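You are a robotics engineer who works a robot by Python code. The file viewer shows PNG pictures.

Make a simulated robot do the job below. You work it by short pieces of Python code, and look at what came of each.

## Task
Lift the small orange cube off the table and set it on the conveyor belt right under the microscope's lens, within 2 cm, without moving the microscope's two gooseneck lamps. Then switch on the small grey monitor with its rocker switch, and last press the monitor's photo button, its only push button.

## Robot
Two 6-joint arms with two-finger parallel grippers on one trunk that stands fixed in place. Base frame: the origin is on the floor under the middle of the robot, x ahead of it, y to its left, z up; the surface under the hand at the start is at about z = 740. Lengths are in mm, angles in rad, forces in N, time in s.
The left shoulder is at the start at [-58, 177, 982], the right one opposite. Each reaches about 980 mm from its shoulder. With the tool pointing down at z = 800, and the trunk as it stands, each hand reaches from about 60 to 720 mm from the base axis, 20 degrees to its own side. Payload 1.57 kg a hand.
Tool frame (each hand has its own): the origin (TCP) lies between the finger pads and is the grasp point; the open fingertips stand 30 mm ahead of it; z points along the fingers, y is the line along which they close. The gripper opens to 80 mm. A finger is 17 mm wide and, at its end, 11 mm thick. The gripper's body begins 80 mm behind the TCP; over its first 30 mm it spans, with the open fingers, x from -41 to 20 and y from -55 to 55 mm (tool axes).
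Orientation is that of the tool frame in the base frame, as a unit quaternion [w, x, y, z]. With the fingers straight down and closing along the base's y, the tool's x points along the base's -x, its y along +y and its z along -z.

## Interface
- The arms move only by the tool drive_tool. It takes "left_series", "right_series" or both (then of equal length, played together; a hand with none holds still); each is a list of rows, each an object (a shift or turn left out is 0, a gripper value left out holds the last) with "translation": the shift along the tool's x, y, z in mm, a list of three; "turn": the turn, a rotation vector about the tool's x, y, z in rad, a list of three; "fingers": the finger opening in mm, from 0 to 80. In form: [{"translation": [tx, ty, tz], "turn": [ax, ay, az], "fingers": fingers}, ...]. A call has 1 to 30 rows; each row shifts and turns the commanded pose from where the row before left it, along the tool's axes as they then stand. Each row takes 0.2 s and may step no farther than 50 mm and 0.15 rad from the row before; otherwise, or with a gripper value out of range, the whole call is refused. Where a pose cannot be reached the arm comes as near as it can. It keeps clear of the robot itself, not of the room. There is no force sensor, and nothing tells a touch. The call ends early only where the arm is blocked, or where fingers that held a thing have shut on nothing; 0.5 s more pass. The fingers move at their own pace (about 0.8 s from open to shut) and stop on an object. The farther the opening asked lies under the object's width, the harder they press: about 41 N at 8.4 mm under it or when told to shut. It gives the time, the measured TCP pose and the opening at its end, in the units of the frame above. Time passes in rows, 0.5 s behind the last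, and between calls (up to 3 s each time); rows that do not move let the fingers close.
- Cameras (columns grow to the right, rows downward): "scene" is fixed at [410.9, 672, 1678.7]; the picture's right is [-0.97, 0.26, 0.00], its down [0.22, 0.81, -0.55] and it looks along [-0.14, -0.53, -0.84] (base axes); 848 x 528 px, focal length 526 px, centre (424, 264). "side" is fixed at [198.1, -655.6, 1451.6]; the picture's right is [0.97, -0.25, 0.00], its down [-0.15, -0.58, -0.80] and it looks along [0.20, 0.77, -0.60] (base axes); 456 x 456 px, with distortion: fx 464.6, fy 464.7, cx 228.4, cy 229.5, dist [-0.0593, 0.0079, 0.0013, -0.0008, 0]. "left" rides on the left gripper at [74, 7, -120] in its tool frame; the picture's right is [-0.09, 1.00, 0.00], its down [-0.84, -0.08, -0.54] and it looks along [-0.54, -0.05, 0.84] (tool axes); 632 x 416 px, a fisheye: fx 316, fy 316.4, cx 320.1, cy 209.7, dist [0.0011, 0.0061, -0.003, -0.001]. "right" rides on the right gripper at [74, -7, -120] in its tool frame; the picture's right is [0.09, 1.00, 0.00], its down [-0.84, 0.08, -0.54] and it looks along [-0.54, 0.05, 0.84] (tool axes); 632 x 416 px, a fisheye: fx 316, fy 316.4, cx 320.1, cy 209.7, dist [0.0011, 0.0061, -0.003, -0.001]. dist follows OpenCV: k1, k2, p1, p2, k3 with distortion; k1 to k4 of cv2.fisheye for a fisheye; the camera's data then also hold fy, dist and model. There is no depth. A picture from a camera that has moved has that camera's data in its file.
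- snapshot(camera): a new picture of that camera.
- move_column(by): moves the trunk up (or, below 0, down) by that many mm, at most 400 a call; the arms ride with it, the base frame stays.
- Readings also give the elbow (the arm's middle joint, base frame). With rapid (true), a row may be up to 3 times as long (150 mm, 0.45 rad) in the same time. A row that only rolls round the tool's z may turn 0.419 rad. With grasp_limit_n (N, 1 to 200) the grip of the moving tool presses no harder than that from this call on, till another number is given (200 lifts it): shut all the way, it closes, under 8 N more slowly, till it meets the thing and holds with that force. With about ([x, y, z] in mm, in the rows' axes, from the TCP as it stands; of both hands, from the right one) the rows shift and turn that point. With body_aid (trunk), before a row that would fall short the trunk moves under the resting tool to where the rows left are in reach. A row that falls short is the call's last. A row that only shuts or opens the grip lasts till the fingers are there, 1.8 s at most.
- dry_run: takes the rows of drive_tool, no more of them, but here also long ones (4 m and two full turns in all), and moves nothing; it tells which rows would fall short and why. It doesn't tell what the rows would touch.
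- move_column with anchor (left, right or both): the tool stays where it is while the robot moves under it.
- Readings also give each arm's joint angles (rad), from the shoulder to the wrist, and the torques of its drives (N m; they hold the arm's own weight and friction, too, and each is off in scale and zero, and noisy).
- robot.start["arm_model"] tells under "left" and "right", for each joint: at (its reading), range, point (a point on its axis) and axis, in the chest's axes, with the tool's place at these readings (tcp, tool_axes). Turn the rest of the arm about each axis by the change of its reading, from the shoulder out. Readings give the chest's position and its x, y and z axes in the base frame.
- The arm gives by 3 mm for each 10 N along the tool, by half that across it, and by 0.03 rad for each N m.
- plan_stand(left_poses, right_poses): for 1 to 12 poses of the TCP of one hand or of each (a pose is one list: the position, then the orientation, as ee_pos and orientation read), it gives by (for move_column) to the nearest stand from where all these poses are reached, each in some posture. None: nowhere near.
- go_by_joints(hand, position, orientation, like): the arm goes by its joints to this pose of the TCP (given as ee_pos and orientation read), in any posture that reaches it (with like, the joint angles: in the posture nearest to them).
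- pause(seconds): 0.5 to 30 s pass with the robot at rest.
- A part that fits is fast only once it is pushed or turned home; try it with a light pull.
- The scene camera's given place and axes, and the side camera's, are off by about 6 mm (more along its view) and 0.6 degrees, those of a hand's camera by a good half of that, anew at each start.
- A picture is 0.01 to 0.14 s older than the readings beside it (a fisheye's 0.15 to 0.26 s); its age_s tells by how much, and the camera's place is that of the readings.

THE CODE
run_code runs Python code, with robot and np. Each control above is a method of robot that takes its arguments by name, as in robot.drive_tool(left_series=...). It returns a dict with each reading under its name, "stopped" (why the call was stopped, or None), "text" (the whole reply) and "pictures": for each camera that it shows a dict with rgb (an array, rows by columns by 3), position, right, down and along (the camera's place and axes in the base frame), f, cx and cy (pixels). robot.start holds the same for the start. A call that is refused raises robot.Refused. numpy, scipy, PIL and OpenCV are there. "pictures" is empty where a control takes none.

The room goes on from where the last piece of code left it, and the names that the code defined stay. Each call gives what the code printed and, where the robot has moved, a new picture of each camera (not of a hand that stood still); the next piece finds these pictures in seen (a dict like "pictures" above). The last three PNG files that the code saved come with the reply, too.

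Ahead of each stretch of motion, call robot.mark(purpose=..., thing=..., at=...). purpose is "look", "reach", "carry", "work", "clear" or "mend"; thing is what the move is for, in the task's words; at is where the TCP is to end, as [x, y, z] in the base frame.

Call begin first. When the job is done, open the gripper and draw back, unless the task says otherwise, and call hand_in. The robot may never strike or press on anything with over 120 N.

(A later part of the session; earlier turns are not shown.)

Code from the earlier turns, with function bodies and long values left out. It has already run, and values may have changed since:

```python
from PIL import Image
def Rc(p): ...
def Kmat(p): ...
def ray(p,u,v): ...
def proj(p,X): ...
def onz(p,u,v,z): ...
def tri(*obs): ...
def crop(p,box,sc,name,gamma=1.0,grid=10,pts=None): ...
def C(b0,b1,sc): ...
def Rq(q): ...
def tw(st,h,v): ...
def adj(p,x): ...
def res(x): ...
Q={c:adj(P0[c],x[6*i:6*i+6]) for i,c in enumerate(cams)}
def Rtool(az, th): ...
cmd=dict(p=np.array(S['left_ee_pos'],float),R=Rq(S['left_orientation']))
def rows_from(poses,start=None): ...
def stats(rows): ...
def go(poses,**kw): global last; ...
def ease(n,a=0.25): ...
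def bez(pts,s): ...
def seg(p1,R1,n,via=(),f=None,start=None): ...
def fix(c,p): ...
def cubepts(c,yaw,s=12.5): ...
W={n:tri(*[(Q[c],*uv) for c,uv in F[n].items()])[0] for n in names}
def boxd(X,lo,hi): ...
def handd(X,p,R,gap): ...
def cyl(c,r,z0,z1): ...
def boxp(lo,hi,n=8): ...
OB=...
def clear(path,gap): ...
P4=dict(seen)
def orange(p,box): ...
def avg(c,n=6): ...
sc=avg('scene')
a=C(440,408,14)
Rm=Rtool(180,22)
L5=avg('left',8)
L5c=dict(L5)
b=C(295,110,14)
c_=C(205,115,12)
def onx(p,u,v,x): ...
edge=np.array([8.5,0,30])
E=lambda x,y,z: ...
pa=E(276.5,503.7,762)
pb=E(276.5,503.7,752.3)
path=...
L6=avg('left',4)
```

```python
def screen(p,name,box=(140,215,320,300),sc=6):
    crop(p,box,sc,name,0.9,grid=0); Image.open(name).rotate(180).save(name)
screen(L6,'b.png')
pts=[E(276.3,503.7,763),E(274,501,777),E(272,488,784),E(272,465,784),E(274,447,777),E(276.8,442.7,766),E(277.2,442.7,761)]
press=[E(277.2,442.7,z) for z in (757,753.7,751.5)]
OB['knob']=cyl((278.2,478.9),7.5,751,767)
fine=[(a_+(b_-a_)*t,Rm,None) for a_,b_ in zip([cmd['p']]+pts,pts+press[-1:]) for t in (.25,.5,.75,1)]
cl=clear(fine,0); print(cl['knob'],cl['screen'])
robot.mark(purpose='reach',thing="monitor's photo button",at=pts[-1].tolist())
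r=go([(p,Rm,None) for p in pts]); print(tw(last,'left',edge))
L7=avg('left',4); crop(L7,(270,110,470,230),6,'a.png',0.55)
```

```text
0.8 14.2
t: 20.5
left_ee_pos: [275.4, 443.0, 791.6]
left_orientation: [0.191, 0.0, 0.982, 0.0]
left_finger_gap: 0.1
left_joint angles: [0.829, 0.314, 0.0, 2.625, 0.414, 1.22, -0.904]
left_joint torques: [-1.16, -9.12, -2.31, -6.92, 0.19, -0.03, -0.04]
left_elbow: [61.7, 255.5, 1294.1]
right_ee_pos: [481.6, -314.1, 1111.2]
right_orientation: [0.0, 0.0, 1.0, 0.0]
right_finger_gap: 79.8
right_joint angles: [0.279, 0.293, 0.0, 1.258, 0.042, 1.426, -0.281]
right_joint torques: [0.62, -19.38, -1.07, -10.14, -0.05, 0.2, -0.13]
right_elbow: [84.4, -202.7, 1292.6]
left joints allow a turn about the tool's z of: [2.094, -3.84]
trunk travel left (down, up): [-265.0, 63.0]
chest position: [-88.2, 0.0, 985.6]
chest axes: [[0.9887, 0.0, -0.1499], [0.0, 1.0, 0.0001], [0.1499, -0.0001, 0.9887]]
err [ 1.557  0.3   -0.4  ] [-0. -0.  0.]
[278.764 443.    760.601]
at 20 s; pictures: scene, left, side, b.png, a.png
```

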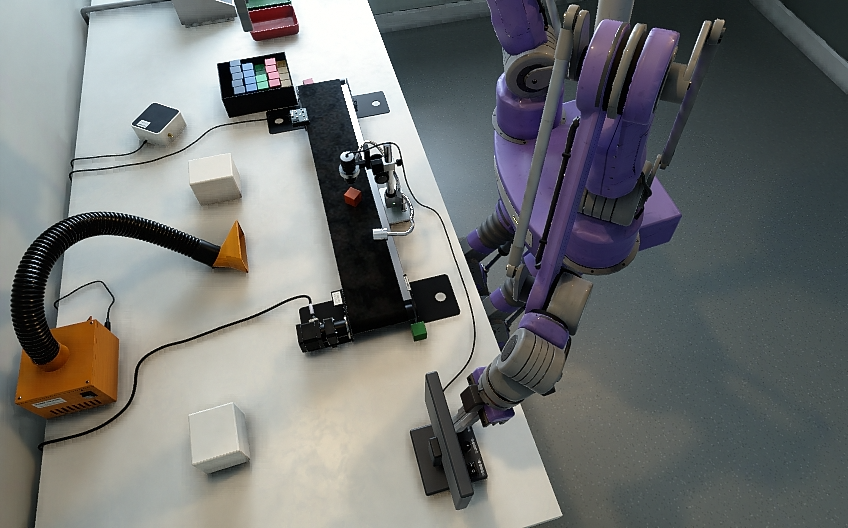

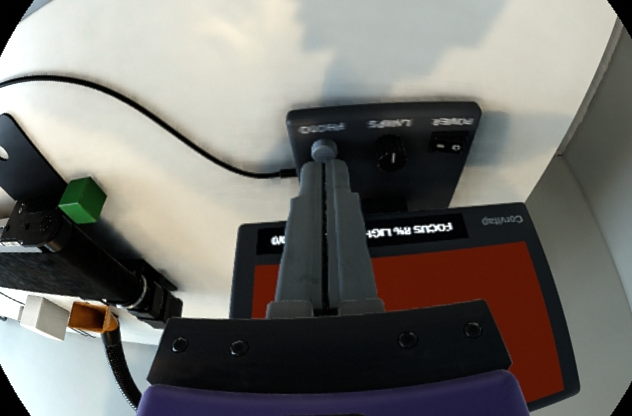

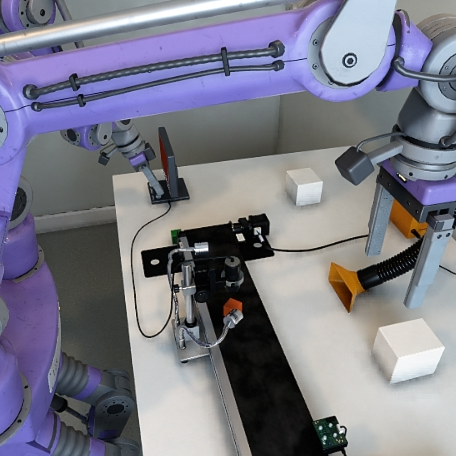

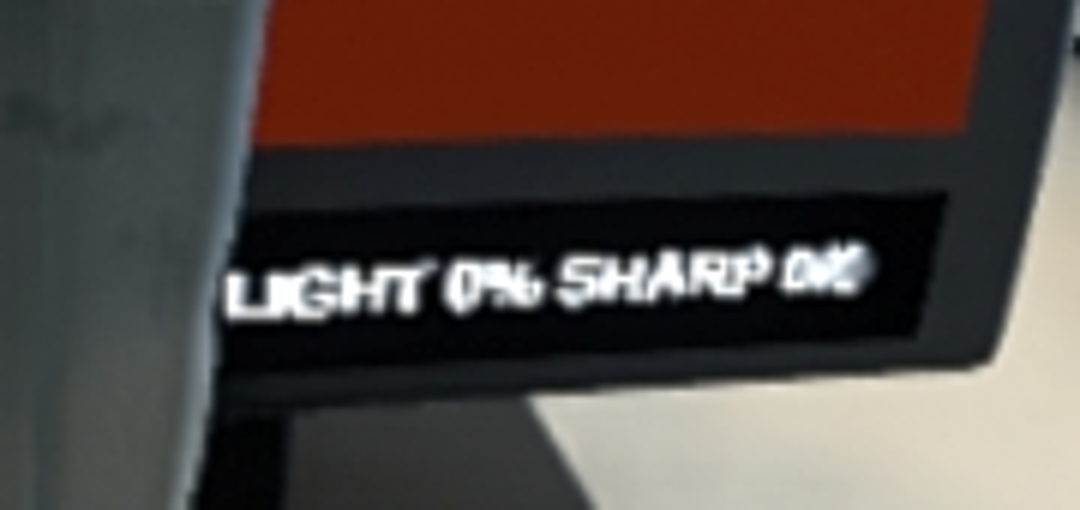

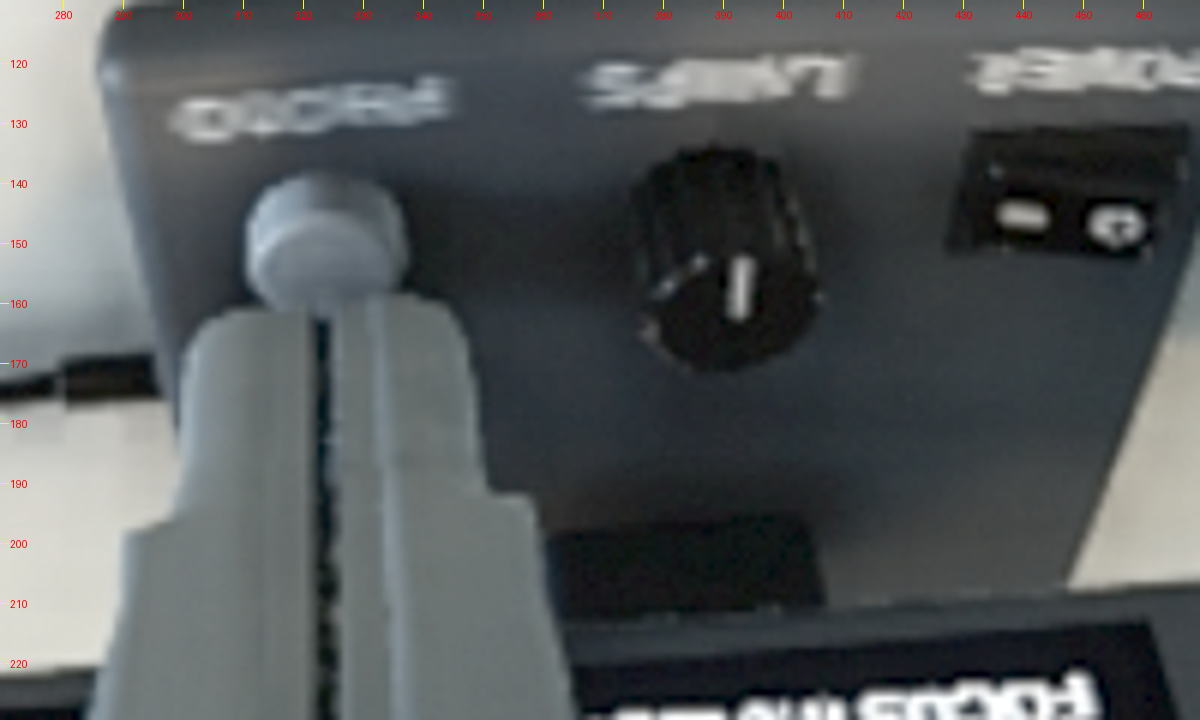

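```python
robot.mark(purpose='work',thing="monitor's photo button",at=press[-1].tolist())
r=go([(p,Rm,None) for p in press]); print(tw(last,'left',edge))
L8=avg('left',4); crop(L8,(270,110,470,230),6,'a.png',0.55); screen(L8,'b.png',(235,200,485,275),5); screen(L7,'c.png',(235,200,485,275),5)
```

```text
t: 21.2
left_ee_pos: [274.8, 443.8, 785.3]
left_orientation: [0.192, 0.0, 0.981, 0.001]
left_finger_gap: 0.1
left_joint angles: [0.827, 0.339, 0.0, 2.651, 0.415, 1.218, -0.904]
left_joint torques: [-1.23, -8.52, -2.12, -4.26, -0.31, 0.7, -0.02]
left_elbow: [63.6, 259.3, 1291.8]
right_ee_pos: [481.4, -314.5, 1111.0]
right_orientation: [0.0, 0.0, 1.0, 0.0]
right_finger_gap: 79.8
right_joint angles: [0.279, 0.293, 0.0, 1.258, 0.042, 1.426, -0.281]
right_joint torques: [0.42, -19.75, -0.49, -9.97, 0.0, 0.18, -0.15]
right_elbow: [84.4, -202.7, 1292.6]
left joints allow a turn about the tool's z of: [2.094, -3.84]
trunk travel left (down, up): [-265.0, 63.0]
chest position: [-88.4, -0.3, 985.7]
chest axes: [[0.9887, 0.0001, -0.1496], [0.0, 1.0, 0.0005], [0.1496, -0.0005, 0.9887]]
err [0.957 1.1   2.8  ] [ 0.002 -0.003  0.   ]
[278.237 443.862 754.309]
at 21 s; pictures: scene, left, side, a.png, b.png, c.png
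```

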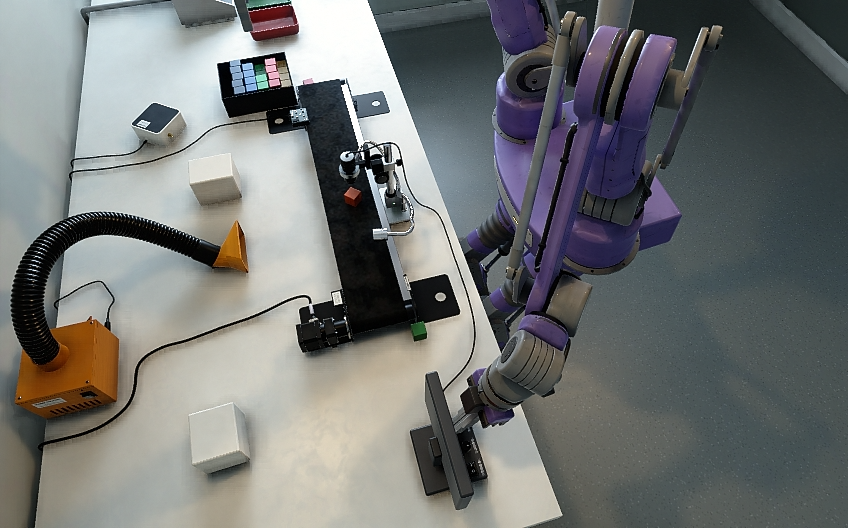

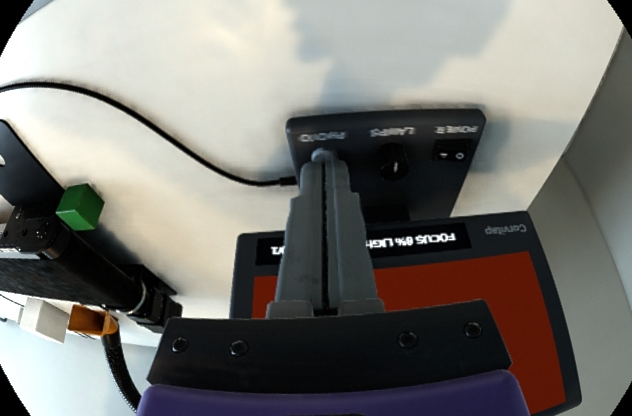

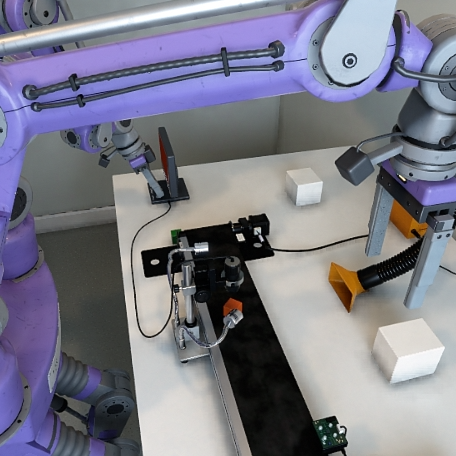

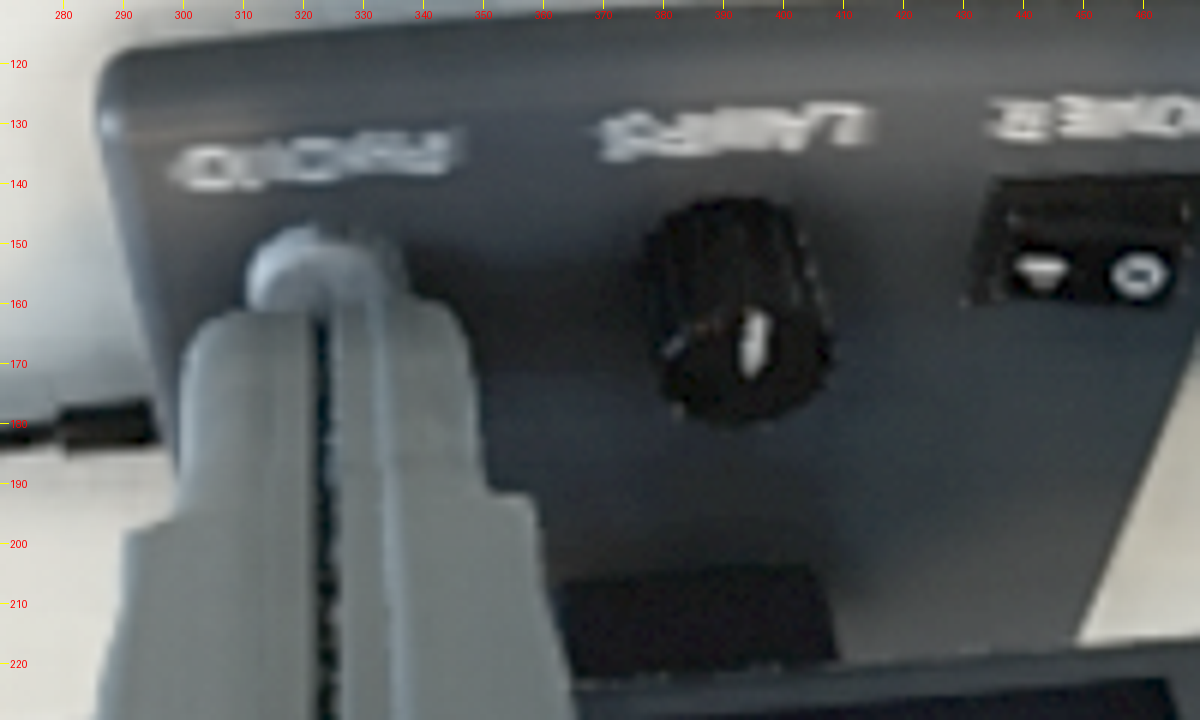

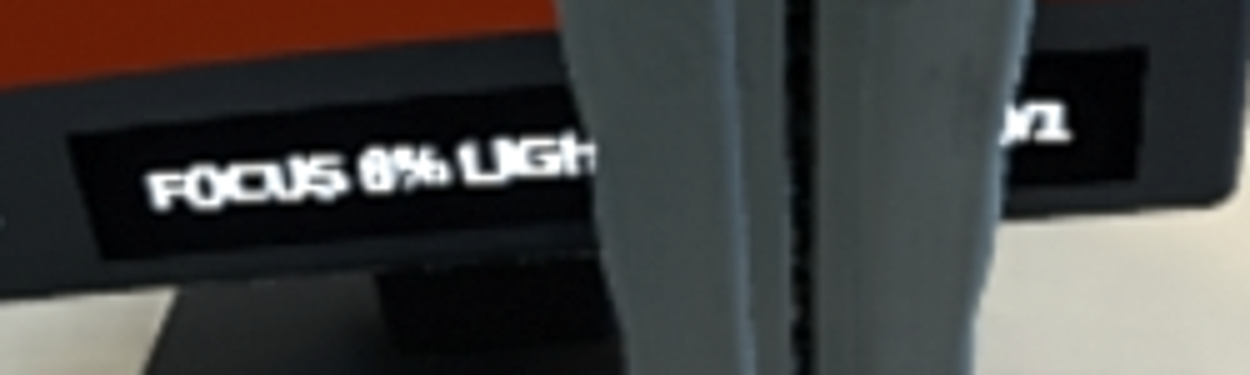

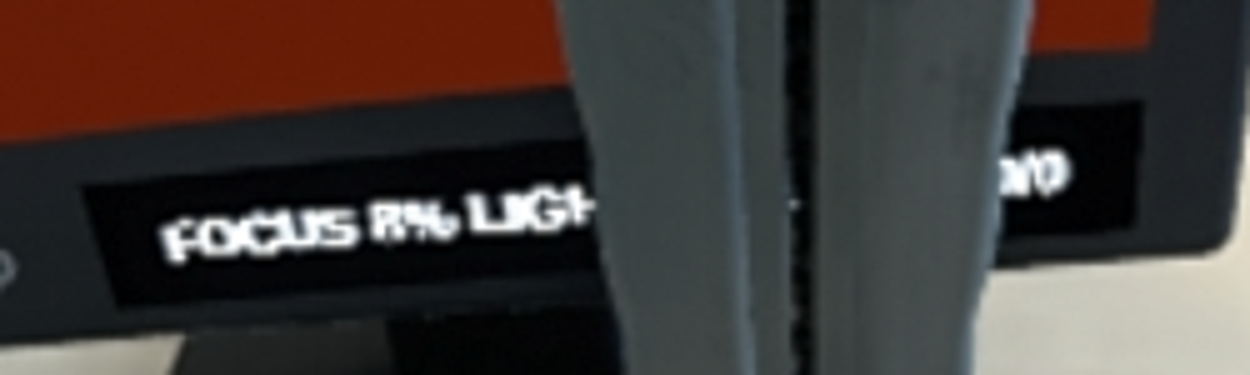

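```python
pend=cmd['p']+np.array([-50,0,125.])
path=seg(pend,Rm,8,via=[cmd['p']+[-3,0,45]])
path=[(p,R,f) for (p,R,_),f in zip(path,[None,None,None,15,35,55,72,80])]
rows=rows_from(path); cl=clear(path,0); print(stats(rows),cl['knob'],cl['screen'])
dr=robot.dry_run(left_series=rows)['text']; print(dr); assert 'every row' in dr
robot.mark(purpose='clear',thing="monitor's photo button",at=pend.tolist())
r=go(path)
L9=avg('left',4); screen(L9,'a.png',(240,60,460,240),5)
sd=avg('side'); sc2=avg('scene')
def pair(p,q,box,s,name):
    crop(p,box,s,'t1.png',.6); A=Image.open('t1.png').copy(); crop(q,box,s,'t1.png',.6); B=Image.open('t1.png').copy()
    im=Image.new('RGB',(A.width*2,A.height)); im.paste(A,(0,0)); im.paste(B,(A.width,0)); im.save(name)
pair(Q['side'],sd,(150,225,260,370),6,'b.png'); pair(Q['scene'],sc2,(320,130,430,260),6,'c.png')
import os; os.remove('t1.png')
print(orange(P4['scene'],(338,182,368,212)),orange(sc2,(338,182,368,212)))
```

```text
(8, np.float64(26.615119661204773), np.float64(0.0)) 12.7 15.8
every row is in reach
t: 23.2
left_ee_pos: [224.3, 444.7, 907.8]
left_orientation: [0.19, 0.002, 0.982, 0.002]
left_finger_gap: 79.2
left_joint angles: [0.981, -0.112, 0.0, 2.183, 0.454, 1.281, -1.051]
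left_joint torques: [-1.91, -5.71, -2.2, -10.86, 0.15, -0.07, 0.04]
left_elbow: [-27.5, 147.2, 1324.7]
right_ee_pos: [481.8, -313.9, 1111.1]
right_orientation: [0.0, 0.0, 1.0, 0.0]
right_finger_gap: 79.8
right_joint angles: [0.279, 0.293, 0.0, 1.258, 0.042, 1.426, -0.281]
right_joint torques: [1.1, -19.68, -0.6, -10.37, -0.02, 0.01, -0.13]
right_elbow: [84.4, -202.7, 1292.6]
left joints allow a turn about the tool's z of: [1.92, -4.014]
trunk travel left (down, up): [-265.0, 63.0]
chest position: [-88.1, 0.2, 985.6]
chest axes: [[0.9887, 0.0, -0.15], [0.0, 1.0, -0.0001], [0.15, 0.0001, 0.9887]]
err [0.457 2.    0.3  ] [ 0.005  0.002 -0.003]
(np.float64(352.8483606557377), np.float64(196.95901639344262)) (np.float64(352.4176245210728), np.float64(196.98850574712642))
at 23 s; pictures: scene, left, side, a.png, b.png, c.png
```

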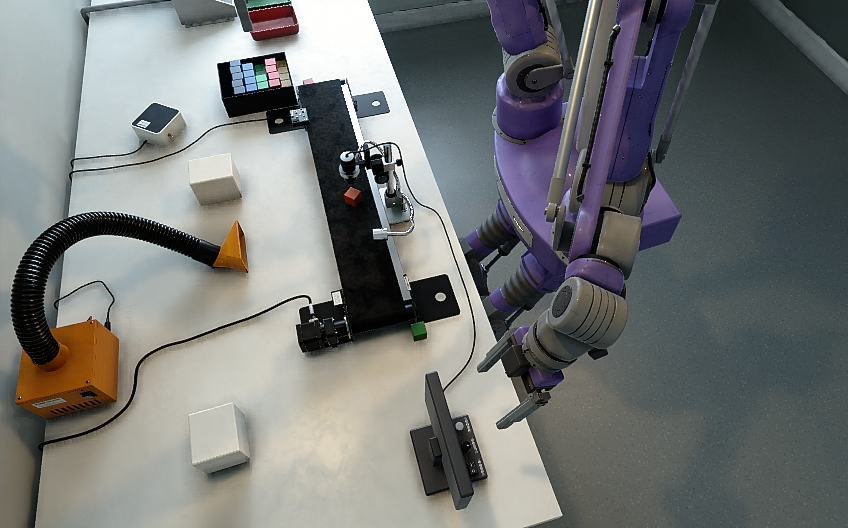

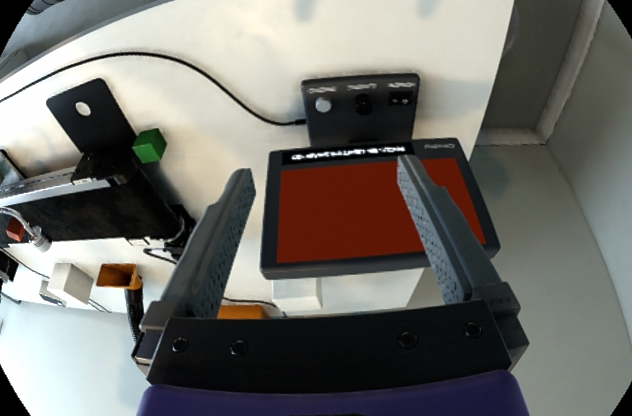

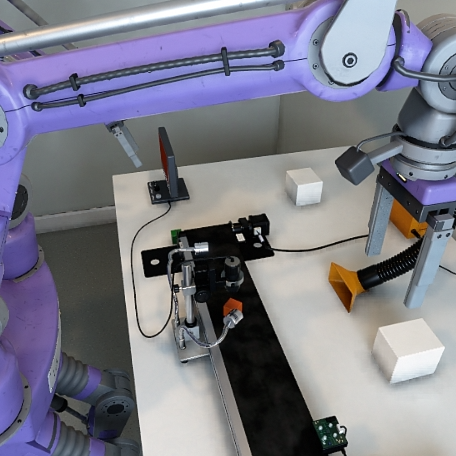

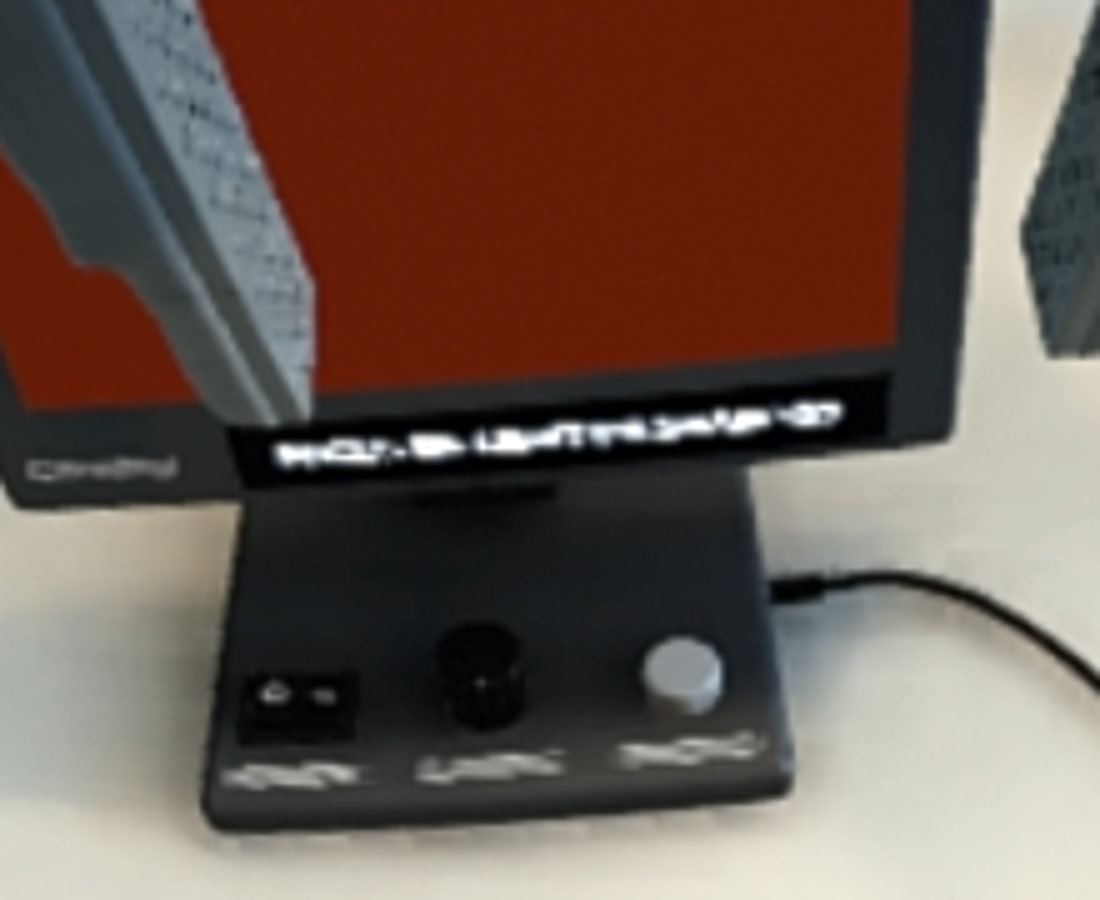

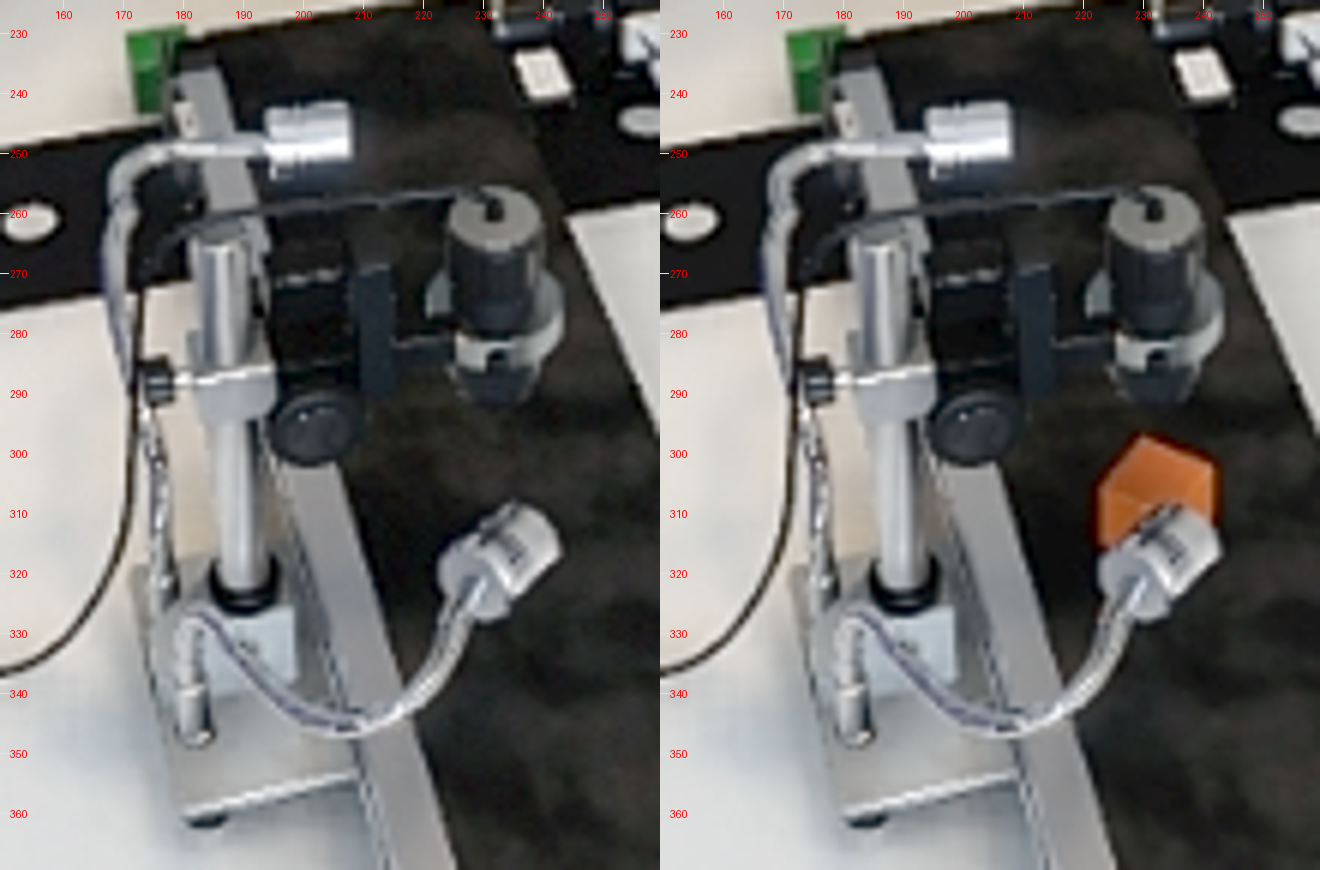

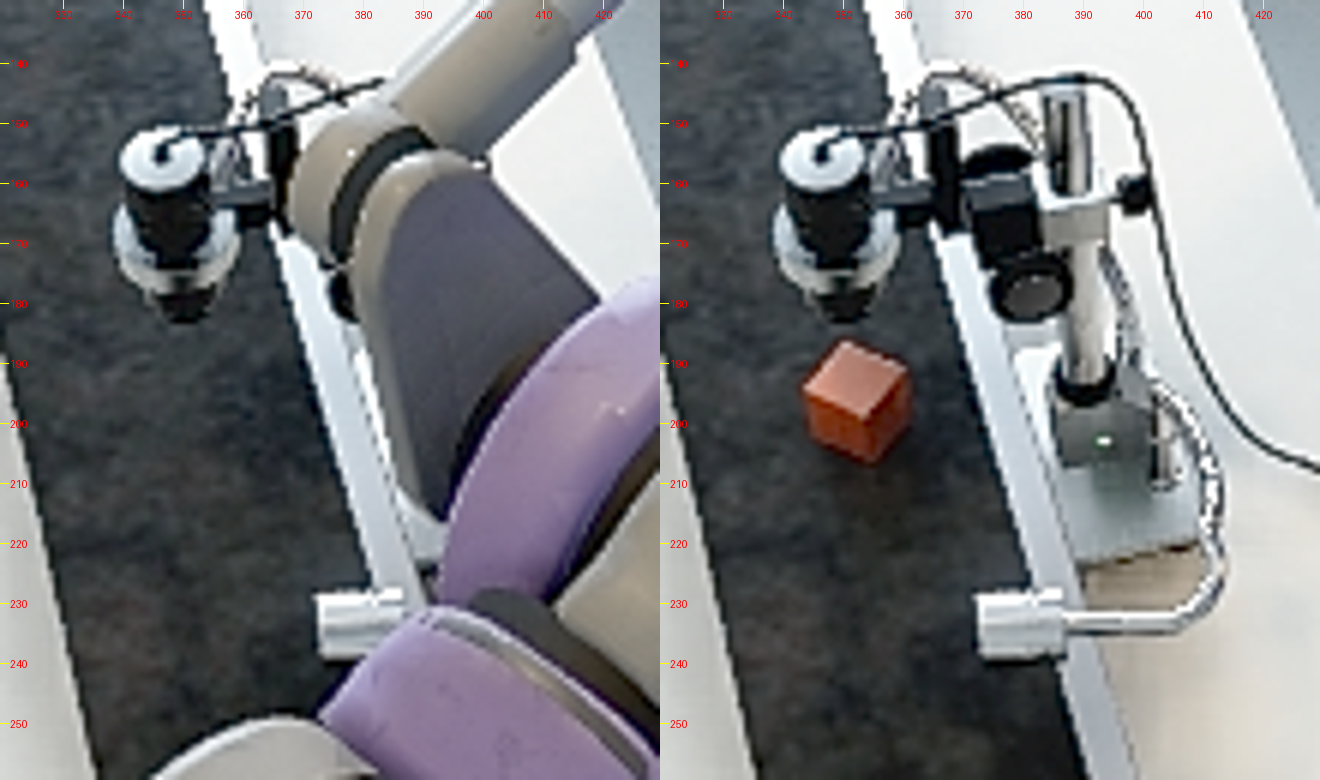

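Request:
hand_in()

```text
Handed in.
```

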